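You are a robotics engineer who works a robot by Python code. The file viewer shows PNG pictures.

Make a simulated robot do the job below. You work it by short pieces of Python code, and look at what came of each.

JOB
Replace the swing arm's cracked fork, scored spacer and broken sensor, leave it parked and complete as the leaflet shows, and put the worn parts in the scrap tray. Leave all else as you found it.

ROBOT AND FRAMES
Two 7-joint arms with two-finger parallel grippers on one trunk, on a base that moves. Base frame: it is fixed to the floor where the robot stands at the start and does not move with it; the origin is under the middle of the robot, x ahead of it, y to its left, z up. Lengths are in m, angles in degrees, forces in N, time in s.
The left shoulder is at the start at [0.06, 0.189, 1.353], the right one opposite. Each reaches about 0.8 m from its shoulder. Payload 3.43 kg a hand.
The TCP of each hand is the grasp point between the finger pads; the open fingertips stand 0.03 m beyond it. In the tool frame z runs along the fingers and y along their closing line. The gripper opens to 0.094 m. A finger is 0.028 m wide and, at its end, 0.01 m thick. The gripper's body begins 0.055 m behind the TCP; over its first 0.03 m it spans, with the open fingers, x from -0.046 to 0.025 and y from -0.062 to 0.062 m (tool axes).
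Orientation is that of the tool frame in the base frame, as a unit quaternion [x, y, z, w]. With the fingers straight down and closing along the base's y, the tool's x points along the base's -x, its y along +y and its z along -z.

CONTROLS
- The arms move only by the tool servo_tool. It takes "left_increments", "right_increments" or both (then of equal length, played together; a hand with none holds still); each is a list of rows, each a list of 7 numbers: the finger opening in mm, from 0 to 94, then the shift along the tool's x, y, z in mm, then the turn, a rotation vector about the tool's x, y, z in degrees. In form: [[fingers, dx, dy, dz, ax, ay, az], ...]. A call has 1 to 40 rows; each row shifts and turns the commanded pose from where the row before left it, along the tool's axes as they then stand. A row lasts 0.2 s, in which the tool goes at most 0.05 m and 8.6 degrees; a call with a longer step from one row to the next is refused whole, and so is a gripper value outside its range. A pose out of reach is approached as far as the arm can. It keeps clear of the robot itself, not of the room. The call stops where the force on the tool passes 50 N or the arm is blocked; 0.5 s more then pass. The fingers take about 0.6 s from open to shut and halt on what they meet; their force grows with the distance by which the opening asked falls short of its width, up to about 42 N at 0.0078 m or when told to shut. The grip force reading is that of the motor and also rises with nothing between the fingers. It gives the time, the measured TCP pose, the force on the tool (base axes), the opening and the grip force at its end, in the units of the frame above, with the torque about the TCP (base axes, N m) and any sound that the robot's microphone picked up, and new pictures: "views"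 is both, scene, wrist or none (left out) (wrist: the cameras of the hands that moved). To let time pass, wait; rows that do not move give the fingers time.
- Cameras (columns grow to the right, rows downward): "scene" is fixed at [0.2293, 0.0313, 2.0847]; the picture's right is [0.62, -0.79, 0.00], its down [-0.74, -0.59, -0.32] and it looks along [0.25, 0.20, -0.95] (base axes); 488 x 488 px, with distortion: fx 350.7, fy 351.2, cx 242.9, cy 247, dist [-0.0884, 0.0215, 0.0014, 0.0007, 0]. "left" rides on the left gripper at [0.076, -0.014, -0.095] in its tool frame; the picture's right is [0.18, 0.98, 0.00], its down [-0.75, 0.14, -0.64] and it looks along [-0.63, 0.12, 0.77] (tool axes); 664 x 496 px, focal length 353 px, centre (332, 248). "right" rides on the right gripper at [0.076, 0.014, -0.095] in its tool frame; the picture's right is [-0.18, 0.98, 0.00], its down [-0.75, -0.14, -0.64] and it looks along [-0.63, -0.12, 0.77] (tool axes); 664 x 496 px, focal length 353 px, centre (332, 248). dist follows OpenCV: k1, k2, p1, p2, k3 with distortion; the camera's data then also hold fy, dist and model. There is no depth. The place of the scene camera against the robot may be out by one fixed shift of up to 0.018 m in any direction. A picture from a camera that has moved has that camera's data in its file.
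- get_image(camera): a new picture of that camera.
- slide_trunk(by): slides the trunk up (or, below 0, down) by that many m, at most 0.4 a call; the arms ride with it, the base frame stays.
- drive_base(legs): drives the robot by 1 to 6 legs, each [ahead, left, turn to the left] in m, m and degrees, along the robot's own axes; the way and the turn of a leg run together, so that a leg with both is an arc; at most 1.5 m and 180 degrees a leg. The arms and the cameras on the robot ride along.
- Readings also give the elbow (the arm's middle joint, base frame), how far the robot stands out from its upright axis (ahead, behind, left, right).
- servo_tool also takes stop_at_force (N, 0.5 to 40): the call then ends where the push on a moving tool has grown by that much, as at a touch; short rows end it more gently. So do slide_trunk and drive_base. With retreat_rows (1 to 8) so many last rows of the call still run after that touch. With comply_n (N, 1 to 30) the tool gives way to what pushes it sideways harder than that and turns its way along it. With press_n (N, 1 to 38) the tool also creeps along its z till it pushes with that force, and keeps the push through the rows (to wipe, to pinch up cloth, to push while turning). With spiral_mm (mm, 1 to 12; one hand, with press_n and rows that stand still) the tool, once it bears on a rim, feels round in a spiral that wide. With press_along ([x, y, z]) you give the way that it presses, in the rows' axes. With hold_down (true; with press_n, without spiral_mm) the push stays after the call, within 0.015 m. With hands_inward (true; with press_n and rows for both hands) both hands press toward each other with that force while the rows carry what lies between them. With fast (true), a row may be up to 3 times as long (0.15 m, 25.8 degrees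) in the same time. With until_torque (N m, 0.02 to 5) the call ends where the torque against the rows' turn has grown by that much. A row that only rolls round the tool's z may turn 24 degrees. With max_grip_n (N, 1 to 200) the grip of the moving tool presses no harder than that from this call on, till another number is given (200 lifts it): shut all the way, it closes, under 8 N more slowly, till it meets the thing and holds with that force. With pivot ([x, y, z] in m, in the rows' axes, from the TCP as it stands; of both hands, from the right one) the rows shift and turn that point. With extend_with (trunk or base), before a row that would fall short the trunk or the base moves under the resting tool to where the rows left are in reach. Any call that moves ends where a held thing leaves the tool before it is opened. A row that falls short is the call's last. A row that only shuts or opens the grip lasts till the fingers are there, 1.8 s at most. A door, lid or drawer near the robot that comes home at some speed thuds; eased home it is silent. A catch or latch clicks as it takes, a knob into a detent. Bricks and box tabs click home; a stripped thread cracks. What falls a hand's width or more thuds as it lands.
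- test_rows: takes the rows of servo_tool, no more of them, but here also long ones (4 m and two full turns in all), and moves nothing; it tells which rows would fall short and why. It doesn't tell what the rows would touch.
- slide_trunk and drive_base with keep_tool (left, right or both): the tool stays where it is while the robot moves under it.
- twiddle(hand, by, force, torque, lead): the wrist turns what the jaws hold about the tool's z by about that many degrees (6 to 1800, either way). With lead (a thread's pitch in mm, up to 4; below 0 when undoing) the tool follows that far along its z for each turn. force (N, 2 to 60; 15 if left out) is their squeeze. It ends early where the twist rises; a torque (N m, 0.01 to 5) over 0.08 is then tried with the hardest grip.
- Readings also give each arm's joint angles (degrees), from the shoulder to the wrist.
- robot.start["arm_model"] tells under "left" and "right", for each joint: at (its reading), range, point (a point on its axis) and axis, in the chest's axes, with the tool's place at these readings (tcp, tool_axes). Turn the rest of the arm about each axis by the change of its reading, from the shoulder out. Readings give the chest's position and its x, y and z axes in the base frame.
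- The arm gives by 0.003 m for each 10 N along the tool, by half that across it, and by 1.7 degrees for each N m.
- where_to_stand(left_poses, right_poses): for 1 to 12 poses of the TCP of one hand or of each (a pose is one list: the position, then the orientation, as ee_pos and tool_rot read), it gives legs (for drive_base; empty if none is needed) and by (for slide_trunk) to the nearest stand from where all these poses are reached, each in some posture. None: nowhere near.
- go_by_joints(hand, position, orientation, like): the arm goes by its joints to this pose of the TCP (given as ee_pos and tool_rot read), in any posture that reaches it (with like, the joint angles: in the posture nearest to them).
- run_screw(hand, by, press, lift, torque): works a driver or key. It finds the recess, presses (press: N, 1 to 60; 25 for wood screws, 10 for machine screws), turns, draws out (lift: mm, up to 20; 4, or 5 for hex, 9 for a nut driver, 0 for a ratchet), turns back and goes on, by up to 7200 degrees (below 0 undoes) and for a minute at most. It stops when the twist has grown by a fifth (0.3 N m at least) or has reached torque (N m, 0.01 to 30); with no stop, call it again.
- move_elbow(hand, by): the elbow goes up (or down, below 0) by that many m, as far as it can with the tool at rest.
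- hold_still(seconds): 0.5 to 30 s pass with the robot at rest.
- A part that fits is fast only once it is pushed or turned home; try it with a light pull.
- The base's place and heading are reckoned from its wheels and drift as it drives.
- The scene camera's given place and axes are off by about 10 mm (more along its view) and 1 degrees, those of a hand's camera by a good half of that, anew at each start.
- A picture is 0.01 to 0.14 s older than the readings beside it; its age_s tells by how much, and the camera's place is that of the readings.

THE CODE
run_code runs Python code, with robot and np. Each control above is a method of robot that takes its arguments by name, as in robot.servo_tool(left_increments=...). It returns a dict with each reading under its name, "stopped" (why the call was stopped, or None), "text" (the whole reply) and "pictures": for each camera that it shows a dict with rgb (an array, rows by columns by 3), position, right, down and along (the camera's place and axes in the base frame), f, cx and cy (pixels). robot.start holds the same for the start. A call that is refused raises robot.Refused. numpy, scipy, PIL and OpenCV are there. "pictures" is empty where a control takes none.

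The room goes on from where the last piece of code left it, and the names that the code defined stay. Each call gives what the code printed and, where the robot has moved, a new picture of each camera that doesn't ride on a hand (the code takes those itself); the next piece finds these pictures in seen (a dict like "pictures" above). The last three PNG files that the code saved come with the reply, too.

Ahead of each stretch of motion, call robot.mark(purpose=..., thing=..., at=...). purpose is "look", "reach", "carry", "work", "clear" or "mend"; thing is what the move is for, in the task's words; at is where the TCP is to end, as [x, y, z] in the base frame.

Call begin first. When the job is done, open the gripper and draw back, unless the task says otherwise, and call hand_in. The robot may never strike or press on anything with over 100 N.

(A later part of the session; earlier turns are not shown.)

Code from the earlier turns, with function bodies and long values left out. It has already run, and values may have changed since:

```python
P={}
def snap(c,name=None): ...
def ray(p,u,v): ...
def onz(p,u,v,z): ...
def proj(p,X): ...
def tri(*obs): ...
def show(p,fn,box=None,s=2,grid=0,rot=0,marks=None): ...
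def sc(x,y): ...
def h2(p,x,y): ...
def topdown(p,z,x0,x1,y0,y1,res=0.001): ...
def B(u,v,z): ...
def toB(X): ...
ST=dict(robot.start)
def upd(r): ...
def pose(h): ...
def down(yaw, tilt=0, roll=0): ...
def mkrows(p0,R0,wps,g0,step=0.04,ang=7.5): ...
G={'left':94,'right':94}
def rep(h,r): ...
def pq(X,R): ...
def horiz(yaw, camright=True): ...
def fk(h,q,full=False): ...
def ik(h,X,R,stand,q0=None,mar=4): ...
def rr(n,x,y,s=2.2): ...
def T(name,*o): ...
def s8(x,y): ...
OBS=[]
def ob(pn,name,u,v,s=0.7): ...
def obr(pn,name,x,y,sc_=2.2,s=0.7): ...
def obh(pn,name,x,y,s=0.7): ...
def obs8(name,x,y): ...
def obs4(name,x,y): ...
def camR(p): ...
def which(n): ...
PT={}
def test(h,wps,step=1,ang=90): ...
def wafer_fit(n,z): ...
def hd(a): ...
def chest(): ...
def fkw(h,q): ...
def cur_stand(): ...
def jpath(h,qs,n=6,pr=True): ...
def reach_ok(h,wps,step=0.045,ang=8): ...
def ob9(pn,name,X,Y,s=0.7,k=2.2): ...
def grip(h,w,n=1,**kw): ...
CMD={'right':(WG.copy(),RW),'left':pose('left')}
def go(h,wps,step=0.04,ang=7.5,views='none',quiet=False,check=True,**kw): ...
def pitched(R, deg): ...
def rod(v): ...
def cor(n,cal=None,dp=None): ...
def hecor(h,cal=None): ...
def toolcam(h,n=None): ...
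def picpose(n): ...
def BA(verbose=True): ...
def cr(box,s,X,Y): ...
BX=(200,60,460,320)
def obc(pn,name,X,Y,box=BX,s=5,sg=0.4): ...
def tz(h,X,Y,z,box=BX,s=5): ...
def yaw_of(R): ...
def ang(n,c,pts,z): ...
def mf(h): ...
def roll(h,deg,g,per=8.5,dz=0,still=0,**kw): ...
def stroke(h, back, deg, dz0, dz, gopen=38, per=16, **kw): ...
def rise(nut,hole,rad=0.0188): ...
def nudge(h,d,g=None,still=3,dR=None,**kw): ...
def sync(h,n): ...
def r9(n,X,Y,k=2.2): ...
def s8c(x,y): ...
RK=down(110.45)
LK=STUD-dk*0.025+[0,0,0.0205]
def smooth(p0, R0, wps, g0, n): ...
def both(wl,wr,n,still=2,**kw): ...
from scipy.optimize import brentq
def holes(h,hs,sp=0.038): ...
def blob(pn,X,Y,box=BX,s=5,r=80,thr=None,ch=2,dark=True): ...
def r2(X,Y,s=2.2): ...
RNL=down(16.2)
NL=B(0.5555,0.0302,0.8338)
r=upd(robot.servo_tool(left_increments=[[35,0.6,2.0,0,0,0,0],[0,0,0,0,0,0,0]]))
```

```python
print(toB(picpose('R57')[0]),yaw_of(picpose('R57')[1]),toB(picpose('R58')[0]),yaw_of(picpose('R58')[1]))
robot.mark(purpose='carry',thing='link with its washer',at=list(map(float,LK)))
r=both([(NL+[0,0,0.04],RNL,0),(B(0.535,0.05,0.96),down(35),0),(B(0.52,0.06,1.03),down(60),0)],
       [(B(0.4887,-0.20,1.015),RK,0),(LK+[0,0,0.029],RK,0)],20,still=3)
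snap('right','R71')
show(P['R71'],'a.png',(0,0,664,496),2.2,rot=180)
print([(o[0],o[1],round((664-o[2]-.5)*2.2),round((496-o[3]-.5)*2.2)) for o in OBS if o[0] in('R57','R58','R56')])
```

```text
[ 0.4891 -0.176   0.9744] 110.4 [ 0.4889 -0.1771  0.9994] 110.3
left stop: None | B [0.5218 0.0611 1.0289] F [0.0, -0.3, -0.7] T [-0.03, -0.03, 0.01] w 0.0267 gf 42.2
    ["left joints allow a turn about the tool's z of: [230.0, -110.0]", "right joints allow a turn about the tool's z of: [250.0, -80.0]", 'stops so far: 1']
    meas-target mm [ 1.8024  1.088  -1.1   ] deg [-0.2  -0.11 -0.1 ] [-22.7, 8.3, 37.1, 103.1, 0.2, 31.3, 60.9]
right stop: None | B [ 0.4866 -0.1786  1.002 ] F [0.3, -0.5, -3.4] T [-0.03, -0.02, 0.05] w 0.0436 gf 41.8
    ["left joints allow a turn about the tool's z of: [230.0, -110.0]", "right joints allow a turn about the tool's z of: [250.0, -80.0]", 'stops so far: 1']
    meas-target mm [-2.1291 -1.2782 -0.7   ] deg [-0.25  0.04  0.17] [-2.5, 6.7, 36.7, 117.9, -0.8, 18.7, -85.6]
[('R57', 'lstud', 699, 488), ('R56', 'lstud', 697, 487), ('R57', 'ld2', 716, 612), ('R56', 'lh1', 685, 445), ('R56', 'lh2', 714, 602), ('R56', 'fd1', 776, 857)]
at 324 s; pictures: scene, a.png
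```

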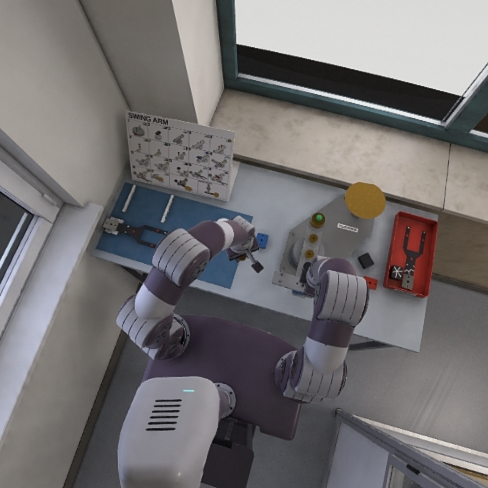

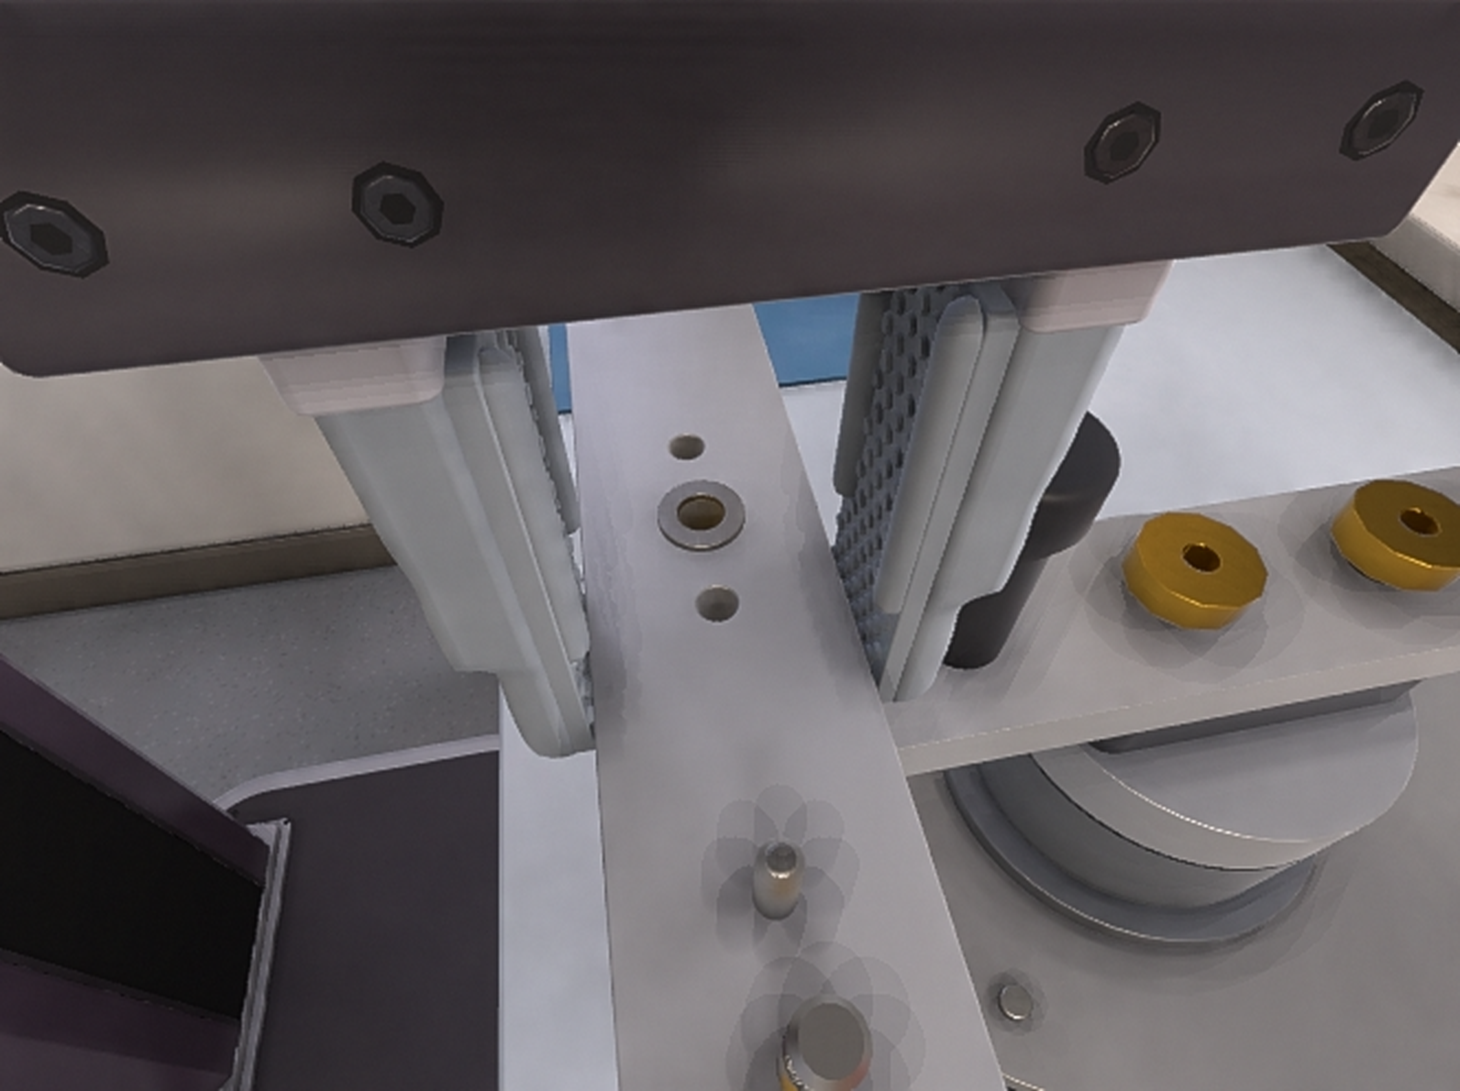

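```python
obr('R57','hn1',1255,485);obr('R57','sFR',1037,989)
obr('R58','hn1',1196,558);obr('R58','hn2',1414,521);obr('R58','sFR',1010,1001)
obr('R71','hn1',1200.5,557);obr('R71','hn2',1419,521);obr('R71','sFR',1015,1001)
BA()
def tzr(h,x,y,z): return tz(h,x,y,z,box=(0,0,664,496),s=2.2)/1000
f=lambda z: np.linalg.norm(tzr('right',686,447,z)-tzr('right',717,604,z))-0.038
zl=brentq(f,0,0.05);hl=[tzr('right',*q,zl) for q in [(686,447),(701,516),(717,604)]]
print(zl,np.round(hl,4))
for n in ['R57','R58','R71']:
    p,R=picpose(n)
    print(n,toB(p).round(4),round(yaw_of(R),2),[toB(p+R.apply(x+np.array([0,0,0.012]))).round(4) for x in hl],toB(p+R.apply([0,0,0.1]))-toB(p))
for k in ['lstud','ld1','ld2']: print(k, toB(PT[k]).round(4))
```

```text
cost 91.2 903 bad [('L0', 'hn2', array([-0.3,  1.5])), ('L5', 'fh2', array([1.6, 0.1])), ('R5', 'sBB', array([-0.5,  1.6]))]
left [ 0.1563  0.2386 -1.5488] [ 0.653   0.0467 -0.0034]
right [-2.0598  0.6682 11.1046] [ 0.9442  0.4857 -0.4194]
scene [-9.9554  3.7224 -9.1277] [-0.6145 -0.667   0.9033]
odo [ 0.002  -0.0001 -0.0005] [-0.0002  0.001  -0.0024] {'s1': array([ 0.0242,  0.0396, -0.0651]), 's2': array([ 0.0241,  0.0218, -0.0651]), 't1': array([0.0137, 0.0479, 0.0281]), 't2': array([-0.0136,  0.0477,  0.0278])}
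0.019904474882899533 [[-0.0421  0.0002  0.0199]
 [-0.0238 -0.      0.0199]
 [-0.0041  0.0002  0.0199]]
R57 [ 0.489  -0.1762  0.9745] 110.4 [array([ 0.4898, -0.1343,  0.9423]), array([ 0.4896, -0.1526,  0.9424]), array([ 0.4888, -0.1722,  0.9426])] [ 0.     -0.0007 -0.1   ]
R58 [ 0.4888 -0.177   1.0005] 110.3 [array([ 0.4897, -0.135 ,  0.9683]), array([ 0.4895, -0.1534,  0.9685]), array([ 0.4887, -0.173 ,  0.9686])] [ 0.0001 -0.0006 -0.1   ]
R71 [ 0.4867 -0.1773  1.0018] 110.3 [array([ 0.4876, -0.1353,  0.9697]), array([ 0.4874, -0.1536,  0.9698]), array([ 0.4866, -0.1733,  0.9698])] [-0.0001 -0.0004 -0.1   ]
lstud [ 0.4893 -0.1529  0.9625]
ld1 [ 0.4894 -0.134   0.9521]
ld2 [ 0.489  -0.1719  0.952 ]
at 324 s; pictures: none, as the robot has not moved
```

```python
sync('right','R71')
RK=picpose('R57')[1]
LK=B(0.4888,-0.1764,0.9742)
r=go('right',[(LK+[0,0,0.0245],RK,0,0.002),(LK+[0,0,0.0235],RK,0,0.0005),(LK+[0,0,-0.002],RK,0,0.003)],stop_at_force=8)
snap('right','R72')
show(P['R72'],'a.png',(0,0,664,496),2.2,rot=180)
```

```text
right stop: None | B [ 0.4904 -0.179   0.9752] F [-3.5, -1.3, -2.7] T [0.05, 0.11, 0.14] w 0.0436 gf 41.4
    ["right joints allow a turn about the tool's z of: [250.0, -80.0]", 'stops so far: 1']
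    meas-target mm [ 1.5887 -2.6168  3.    ] deg [0.09 0.18 0.31]
at 327 s; pictures: scene, a.png
```

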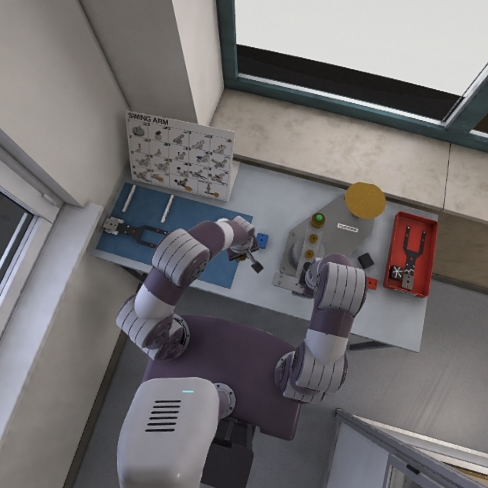

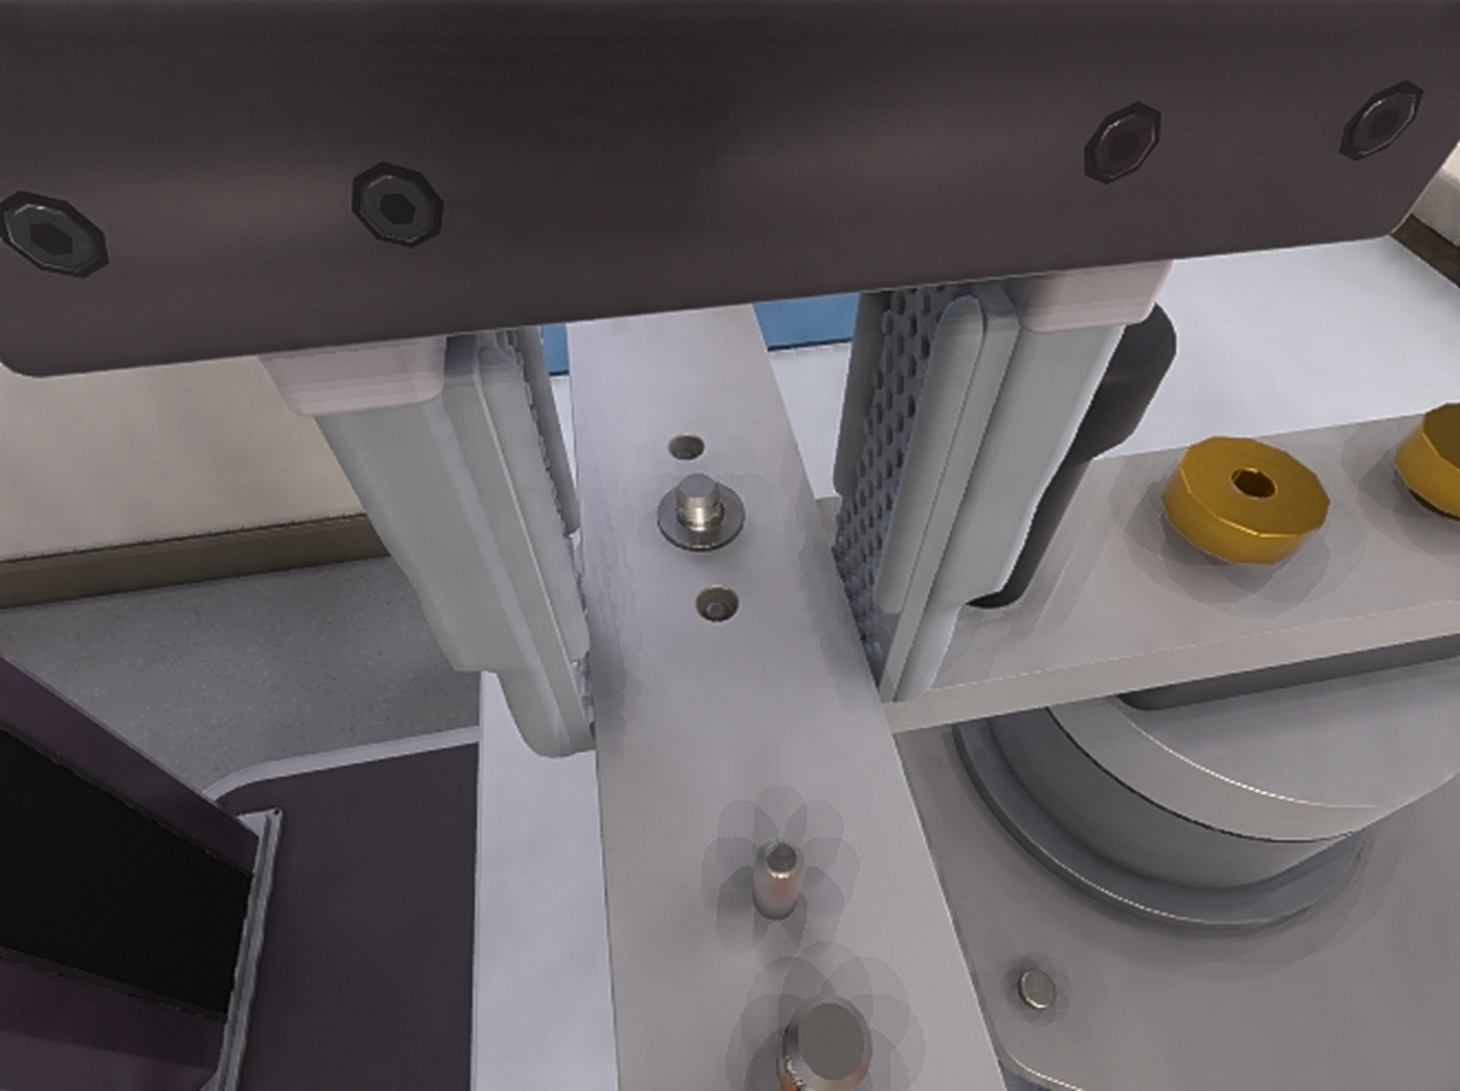

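```python
from PIL import Image
def crop(pn,box,s,rot=180): return Image.fromarray(P[pn]['rgb']).crop(box).resize(((box[2]-box[0])*s,(box[3]-box[1])*s),3).rotate(rot,expand=True)
def mont(ims,fn,cols=2):
    w=max(i.width for i in ims);h=max(i.height for i in ims);rows=(len(ims)+cols-1)//cols
    M=Image.new('RGB',(w*cols,h*rows))
    for k,i in enumerate(ims): M.paste(i,((k%cols)*w,(k//cols)*h))
    M.save(fn)
mont([crop(n,(310,200,380,310),9) for n in ['R57','R72']],'a.png')
def prj(pn,X):
    c=cor(pn);d=np.array(X)-np.array(c['position'])
    z=d@np.array(c['along']);return (c['cx']+c['f']*(d@np.array(c['right']))/z,c['cy']+c['f']*(d@np.array(c['down']))/z,z)
SBX={}
ims=[]
for n in ['R29','R31','R37','R38','R40','R48','R70']:
    x,y,z=prj(n,B(0.69,-0.38,0.815));print(n,round(x),round(y),round(z,3),toB(cor(n)['position']))
    SBX[n]=(int(x)-55,int(y)-55,int(x)+55,int(y)+55)
mont([crop(n,SBX[n],6) for n in ['R29','R31','R37','R38']],'b.png')
mont([crop(n,SBX[n],6) for n in ['R40','R48','R70']],'c.png')
```

```text
R29 72 84 0.113 [ 0.602  -0.3936  0.9348]
R31 112 68 0.13 [ 0.6041 -0.3942  0.9578]
R37 184 249 0.184 [ 0.5929 -0.4803  0.9575]
R38 566 147 0.331 [ 0.501  -0.153   1.0965]
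R40 570 153 0.329 [ 0.499  -0.1515  1.0924]
R48 591 216 0.373 [ 0.5103 -0.085   1.1254]
R70 129 185 0.323 [ 0.4764 -0.4983  1.1027]
at 327 s; pictures: a.png, b.png, c.png
```

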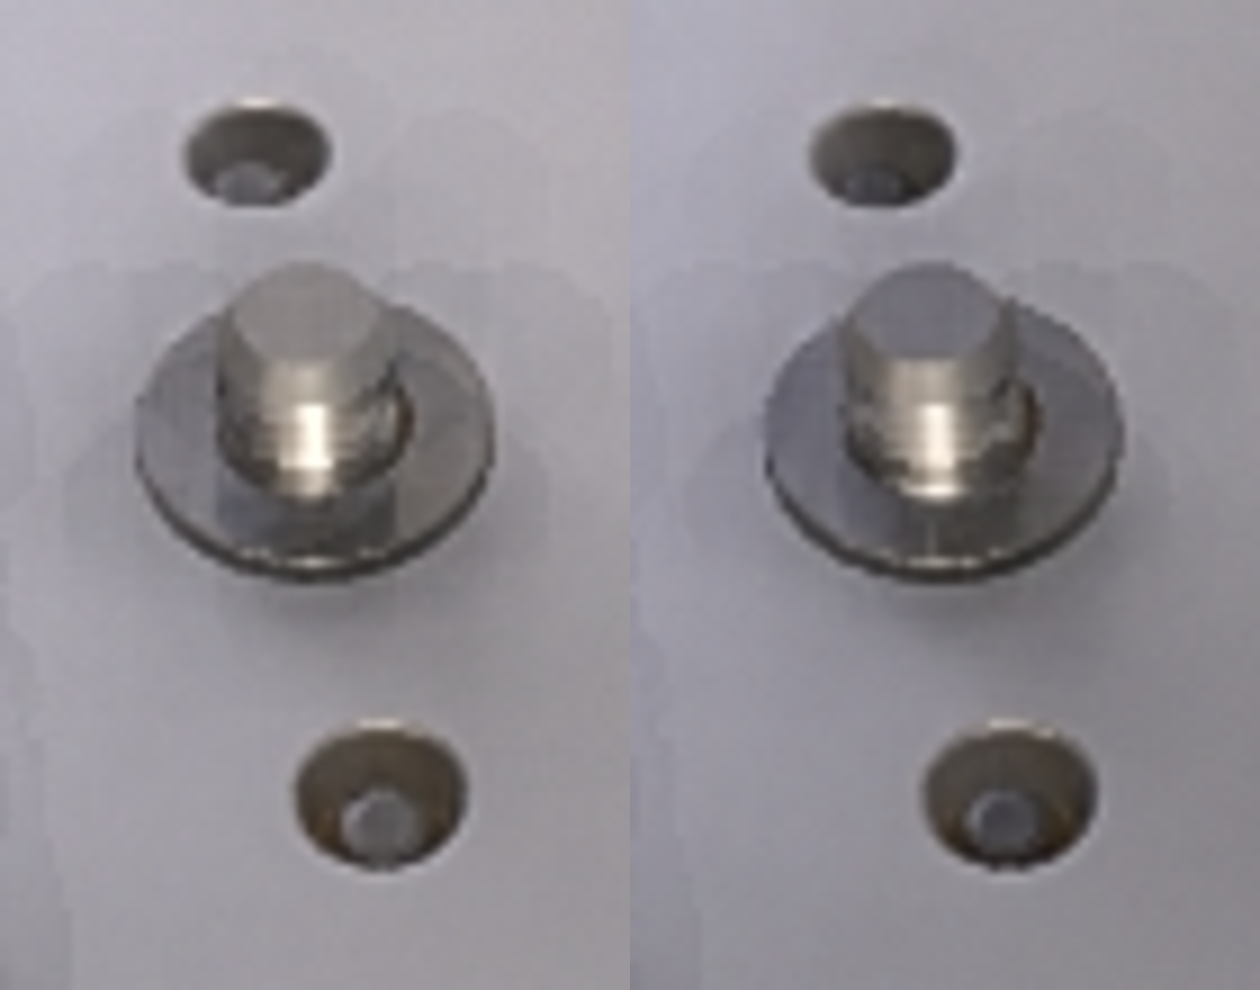

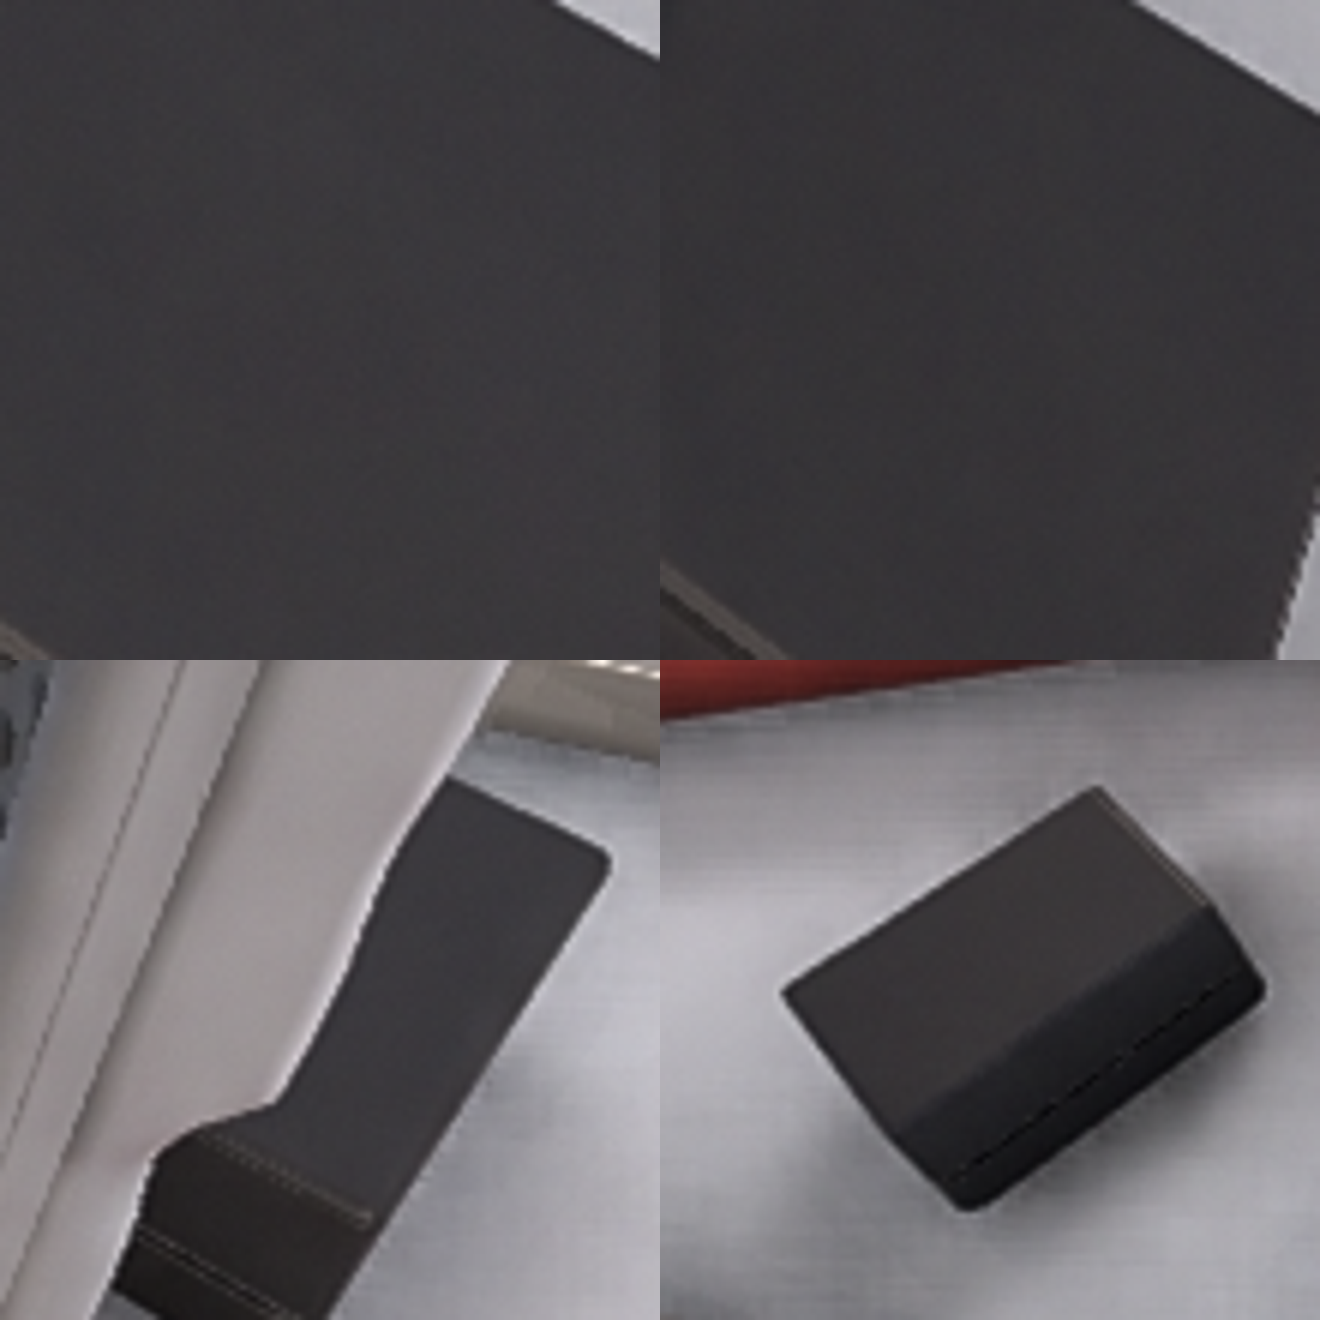

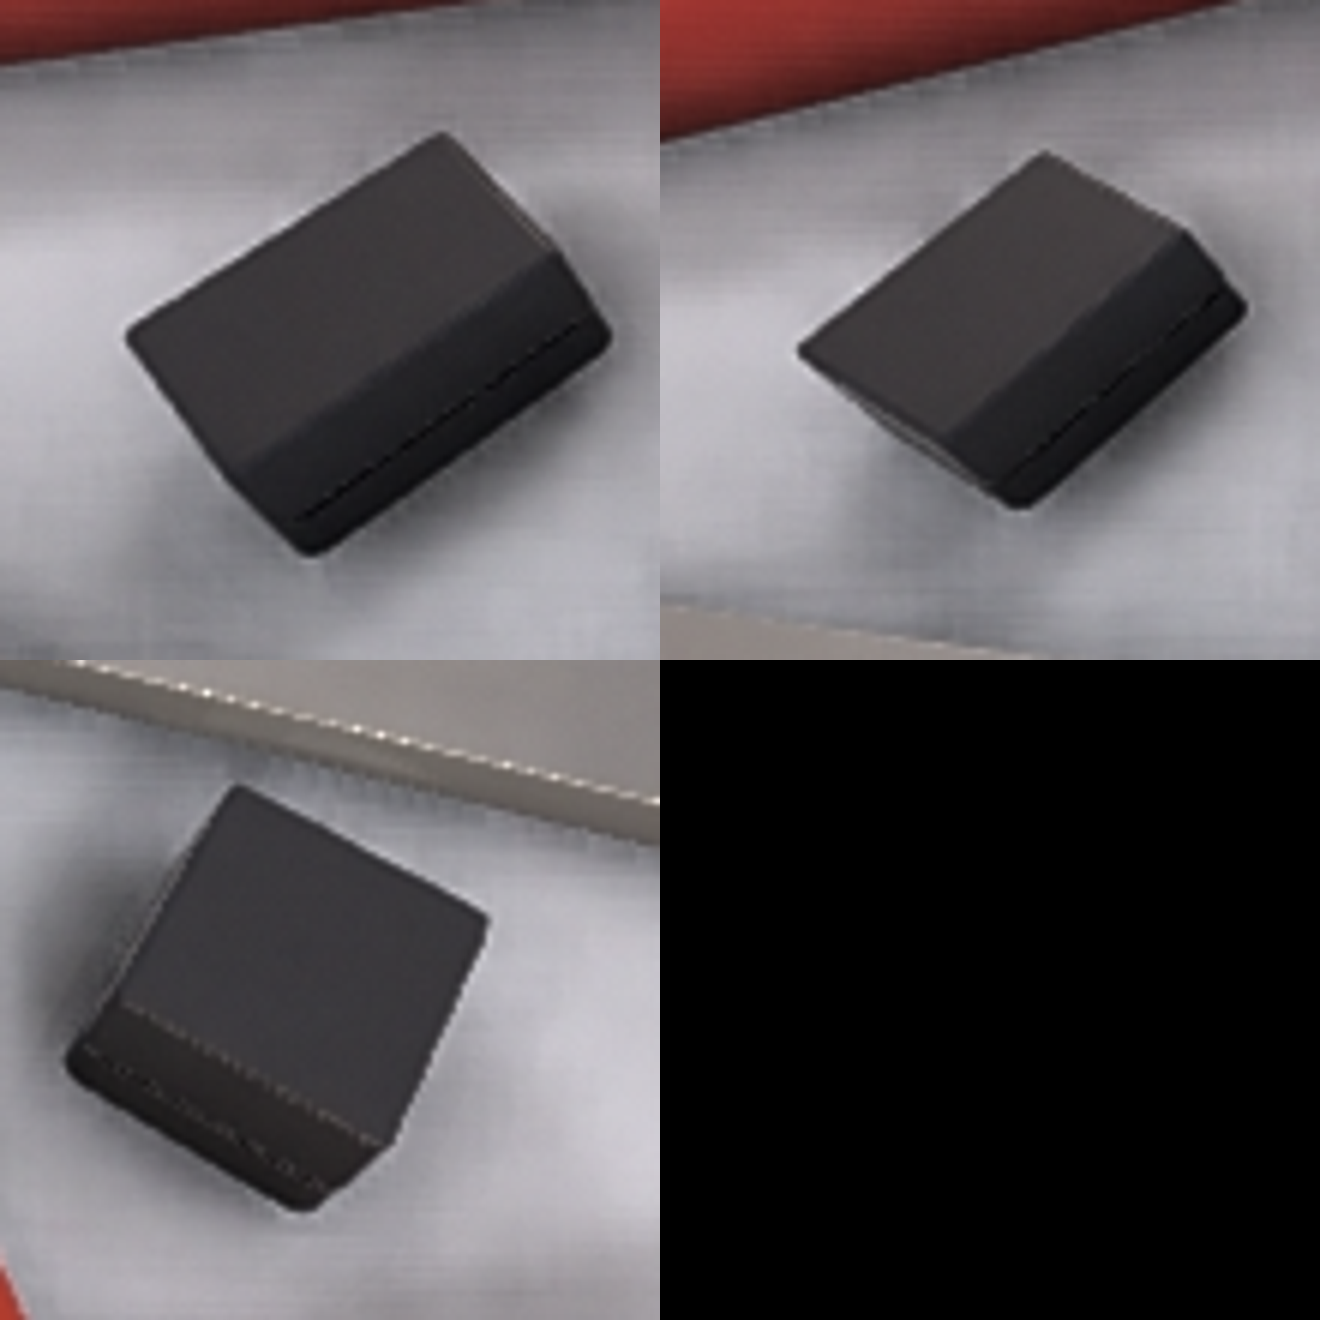

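```python
cs={'R40':[(125,335),(445,130),(562,252),(235,470)],'R48':[(137,350),(385,150),(528,232),(290,432)],'R70':[(238,125),(492,258),(393,482),(118,342)]}
for n,c in cs.items():
    Q=[onz(cor(n),*cr(SBX[n],6,*x),0.8245) for x in c]
    print(n,[toB(q)[:2].round(4) for q in Q],toB(np.mean(Q,0)))
    for i in range(4):
        d=Q[(i+1)%4]-Q[i];print('   ',round(np.linalg.norm(d)*1000,1),round(np.degrees(np.arctan2(d[1],d[0])),1))
mont([crop(n,(0,0,664,496),1) for n in ['R29','R31','R45','R46']],'a.png')
show(P['R45'],'b.png',(0,0,664,496),2.2,rot=180)
show(P['R46'],'c.png',(0,0,664,496),2.2,rot=180)
```

```text
R40 [array([ 0.7128, -0.376 ]), array([ 0.6759, -0.4079]), array([ 0.6511, -0.3785]), array([ 0.6884, -0.3485])] [ 0.6821 -0.3777  0.8245]
    48.8 -117.3
    38.4 151.9
    47.9 60.7
    36.8 -26.6
R48 [array([ 0.7137, -0.3769]), array([ 0.6767, -0.4087]), array([ 0.6522, -0.3791]), array([ 0.6884, -0.3496])] [ 0.6828 -0.3786  0.8245]
    48.8 -117.6
    38.4 151.3
    46.6 61.0
    37.2 -25.3
R70 [array([ 0.6893, -0.3489]), array([ 0.7141, -0.3785]), array([ 0.6788, -0.4082]), array([ 0.6518, -0.3804])] [ 0.6835 -0.379   0.8245]
    38.7 -28.3
    46.1 -118.1
    38.7 155.9
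    48.9 61.9
at 327 s; pictures: a.png, b.png, c.png
```

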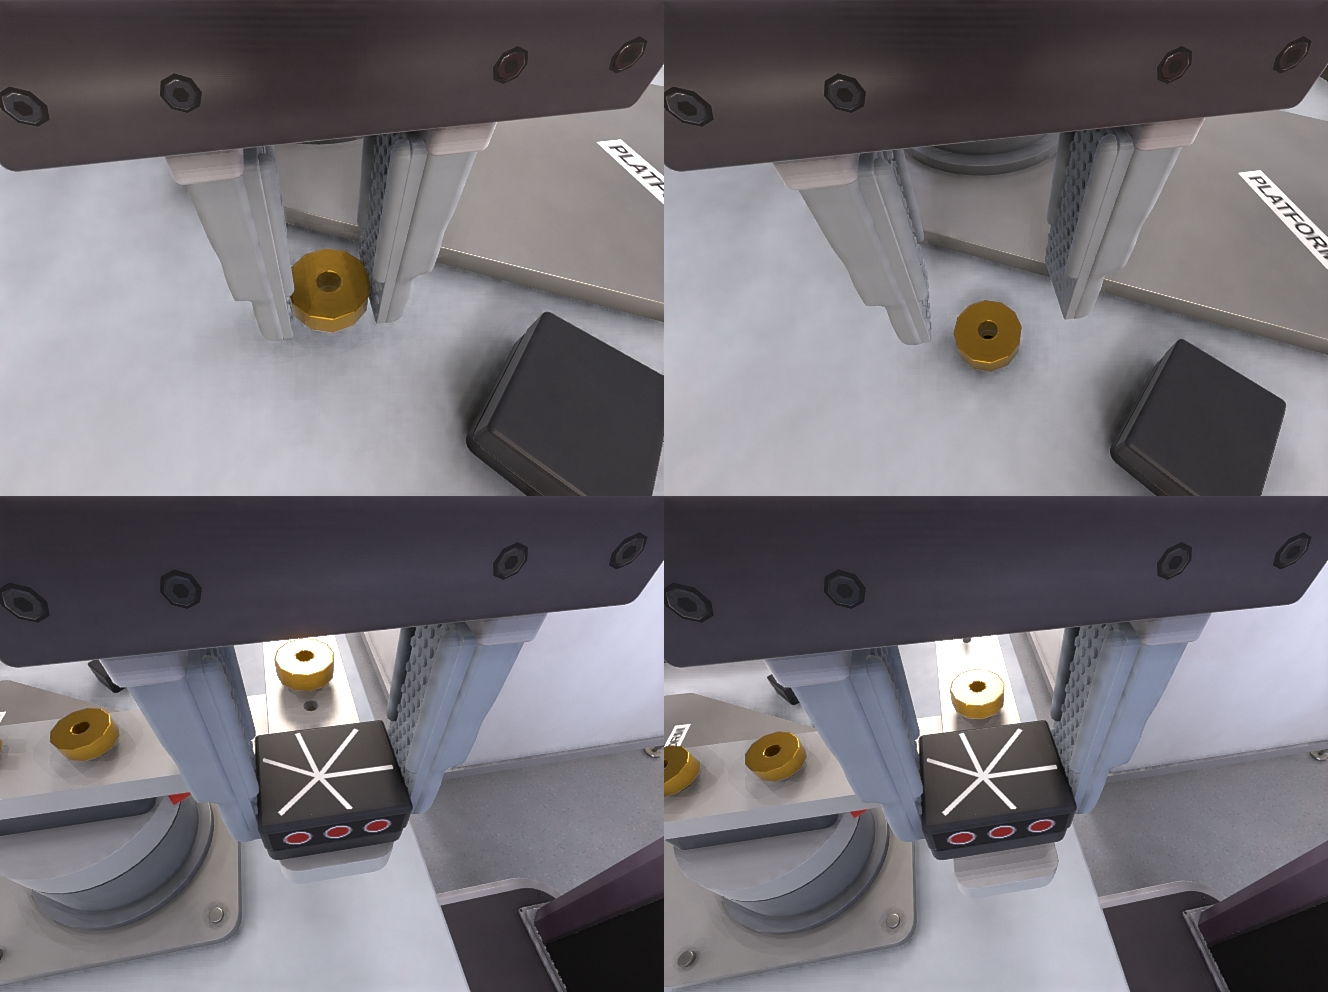

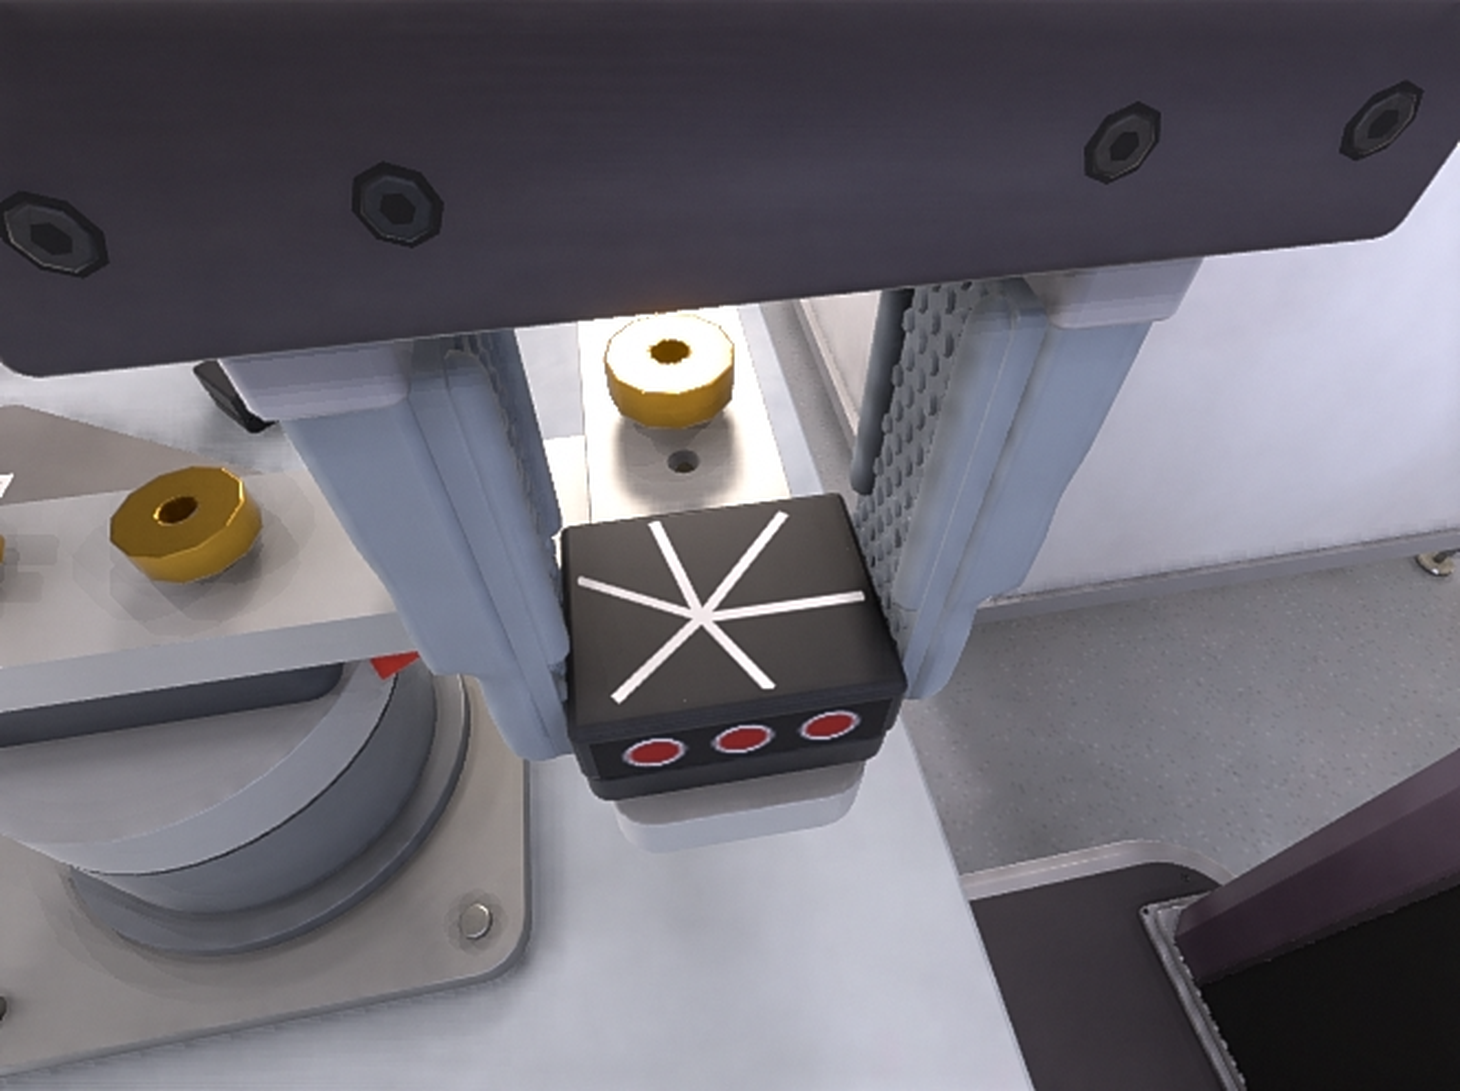

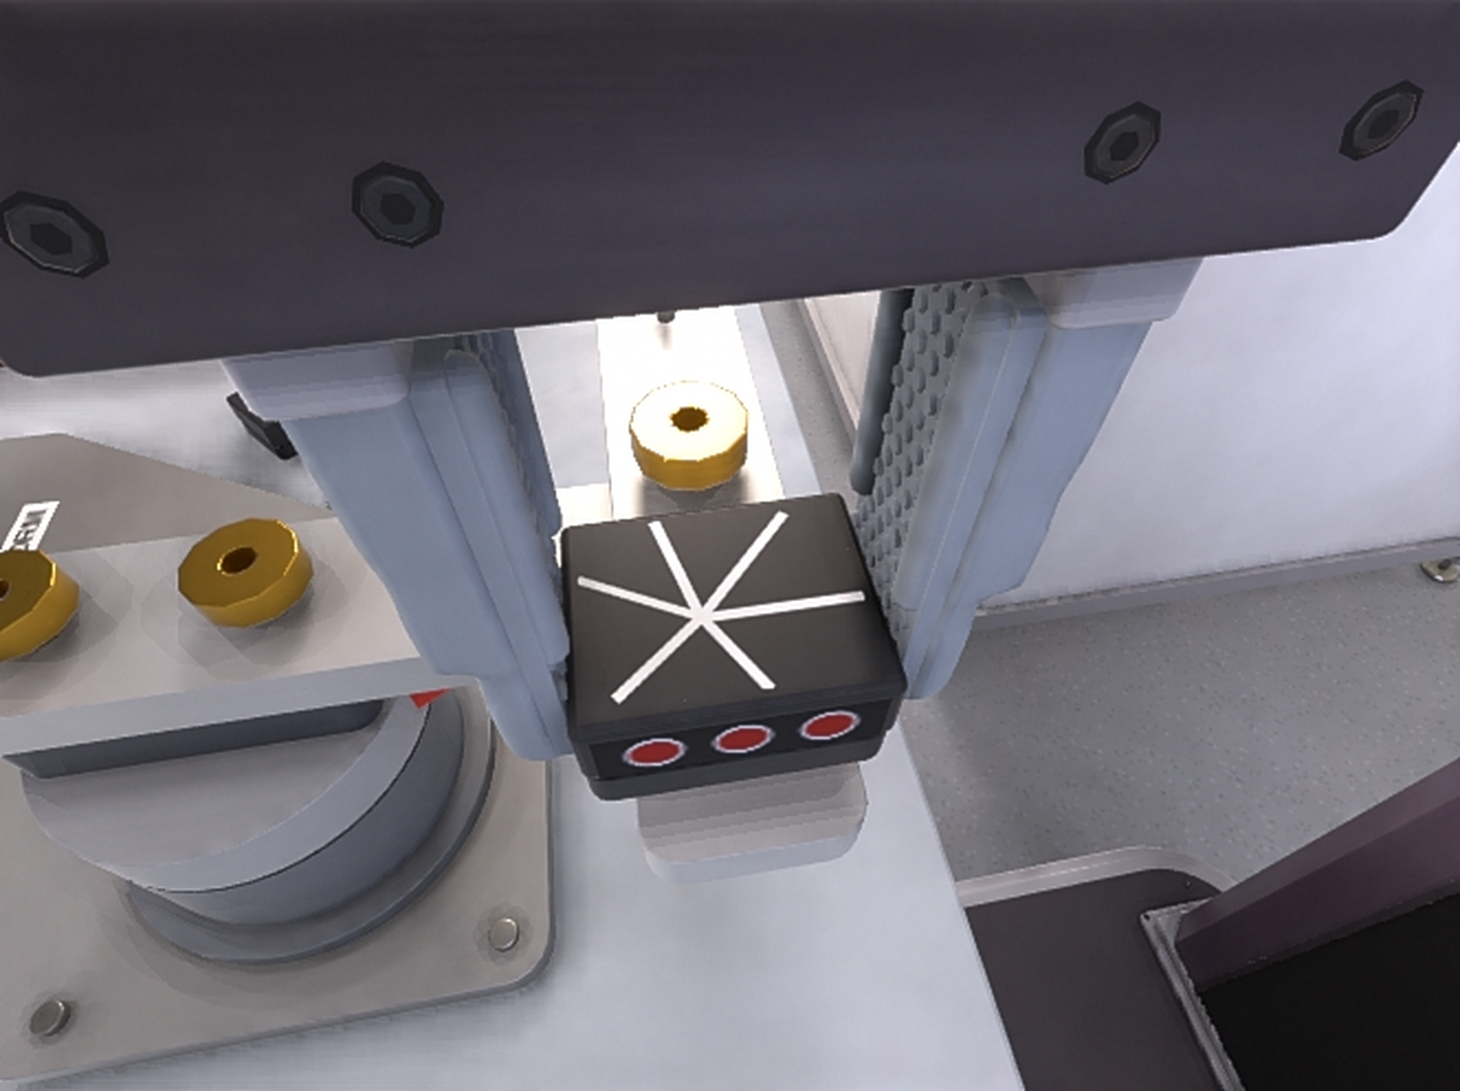

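```python
NS=B(0.6828,-0.3785,0.8385);RNS=down(152)
test('right',[(LK+[0,0,0.05],RK,52),(B(0.53,-0.26,1.03),down(122),56),(B(0.66,-0.36,0.97),down(146),62),(NS+[0,0,0.05],RNS,64),(NS,RNS,64),(NS+[0,0,0.12],RNS,64),(B(0.58,-0.26,1.05),down(50),0),(B(0.4912,-0.0762,1.03),down(-69.3),0)])
test('left',[(B(0.4893,-0.1529,1.01),down(120),0),(B(0.4893,-0.1529,0.99),down(20),0),(B(0.4893,-0.1529,0.99),down(-80),0),(B(0.4893,-0.1529,0.99),down(-180),0)])
print(ST['chest_position'] if 'chest_position' in ST else [k for k in ST])
```

```text
every row is in reach
left hand would fall short: row 1, 2, 3, 4, 5, 6, 7 (row 1: the arm would meet the other arm; short by 0.119 m and 34.0 degrees; no clear posture reaches the last pose from here; it does with the base 0.071 m ahead and 0.071 to the left; it does with the tool turned by [-21.0, -21.0, 0.0] degrees about the base axes; with extend_with the robot looks for a place from which the rows are in reach)
['stopped', 'text', 'time', 'left_ee_pos', 'left_tool_rot', 'left_force', 'left_wrist_torque', 'left_grip_width', 'left_grip_force', 'left_joint angles', 'left_elbow', 'right_ee_pos', 'right_tool_rot', 'right_force', 'right_wrist_torque', 'right_grip_width', 'right_grip_force', 'right_joint angles', 'right_elbow', 'trunk travel left (down, up)', 'robot x, y, heading', 'stands out', 'chest position', 'chest axes', 'pictures', 'arm_model', "left joints allow a turn about the tool's z of", 'cut short', "right joints allow a turn about the tool's z of", 'right hand out of reach, approached as far as the arm can', 'left_mean force', 'right_mean force', 'stops so far', 'stopped in row 1 (right hand)', 'fingers rolled', 'strokes', 'stopped in row 2 (right hand)', 'stopped in row 6 (right hand)', 'stopped in row 5 (right hand)', 'heard', 'stopped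 in row 4 (right hand)', 'stopped in row 4 (left hand)']
at 327 s; pictures: scene
```

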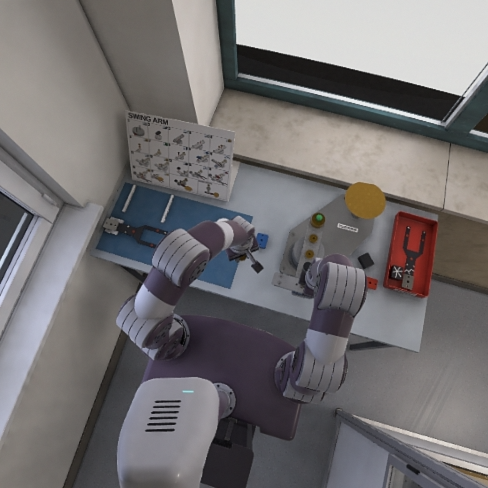

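```python
robot.mark(purpose='clear',thing='link',at=list(map(float,LK+[0,0,0.05])))
grip('right',52)
CMD['right']=(LK+[0,0,0.0],RK)
r=go('right',[(LK+[0,0,0.016],RK,52,0.016),(B(0.4888,-0.182,1.025),RK,52,0.035)])
snap('right','R73')
NH=B(0.4893,-0.1529,1.008)
robot.mark(purpose='carry',thing='link nut',at=list(map(float,NH)))
try:
    r=both([(B(0.505,0.0,1.04),down(75),0),(B(0.4893,-0.135,1.035),down(116),0),(NH,down(120),0)],
       [(B(0.53,-0.27,1.03),down(122),56),(B(0.66,-0.36,0.97),down(146),62),(NS+[0,0,0.05],RNS,64)],16,still=3)
    snap('left','L24');snap('right','R74')
    show(P['L24'],'b.png',(0,0,664,496),2.2,rot=180);show(P['R74'],'c.png',(0,0,664,496),2.2,rot=180)
except RuntimeError as e: print(e)
show(P['R73'],'a.png',(0,0,664,496),2.2,rot=180)
```

```text
right stop: None | B [ 0.4914 -0.178   0.9749] F [-0.6, 0.2, -0.2] T [-0.03, 0.03, 0.01] w 0.0514 gf 0.0
    ["right joints allow a turn about the tool's z of: [250.0, -80.0]", 'stops so far: 1']
right stop: None | B [ 0.491  -0.1825  1.0227] F [0.2, -0.6, 0.0] T [-0.01, 0.01, 0.01] w 0.0514 gf 0.1
    ["right joints allow a turn about the tool's z of: [250.0, -80.0]", 'stops so far: 1']
    meas-target mm [ 2.2387 -0.5079 -2.3   ] deg [-0.23  0.12  0.41]
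left stop: None | B [ 0.492  -0.1543  1.009 ] F [0.8, -0.4, -1.9] T [-0.01, -0.01, 0.02] w 0.0267 gf 42.2
    ["left joints allow a turn about the tool's z of: [320.0, -20.0]", "right joints allow a turn about the tool's z of: [320.0, -20.0]", 'stops so far: 1']
    meas-target mm [ 2.6665 -1.4379  1.    ] deg [-0.21 -0.14 -0.16] [-51.0, 29.7, 29.0, 79.9, 0.4, 41.1, 148.8]
right stop: None | B [ 0.6856 -0.377   0.8879] F [-0.2, 0.5, 0.1] T [-0.01, -0.01, -0.01] w 0.0639 gf 0.1
    ["left joints allow a turn about the tool's z of: [320.0, -20.0]", "right joints allow a turn about the tool's z of: [320.0, -20.0]", 'stops so far: 1']
    meas-target mm [ 2.8336  1.5182 -0.6   ] deg [-0.08 -0.33  0.23] [21.6, 61.1, 18.1, 59.5, -0.3, 41.0, -151.9]
at 333 s; pictures: scene, b.png, c.png, a.png
```

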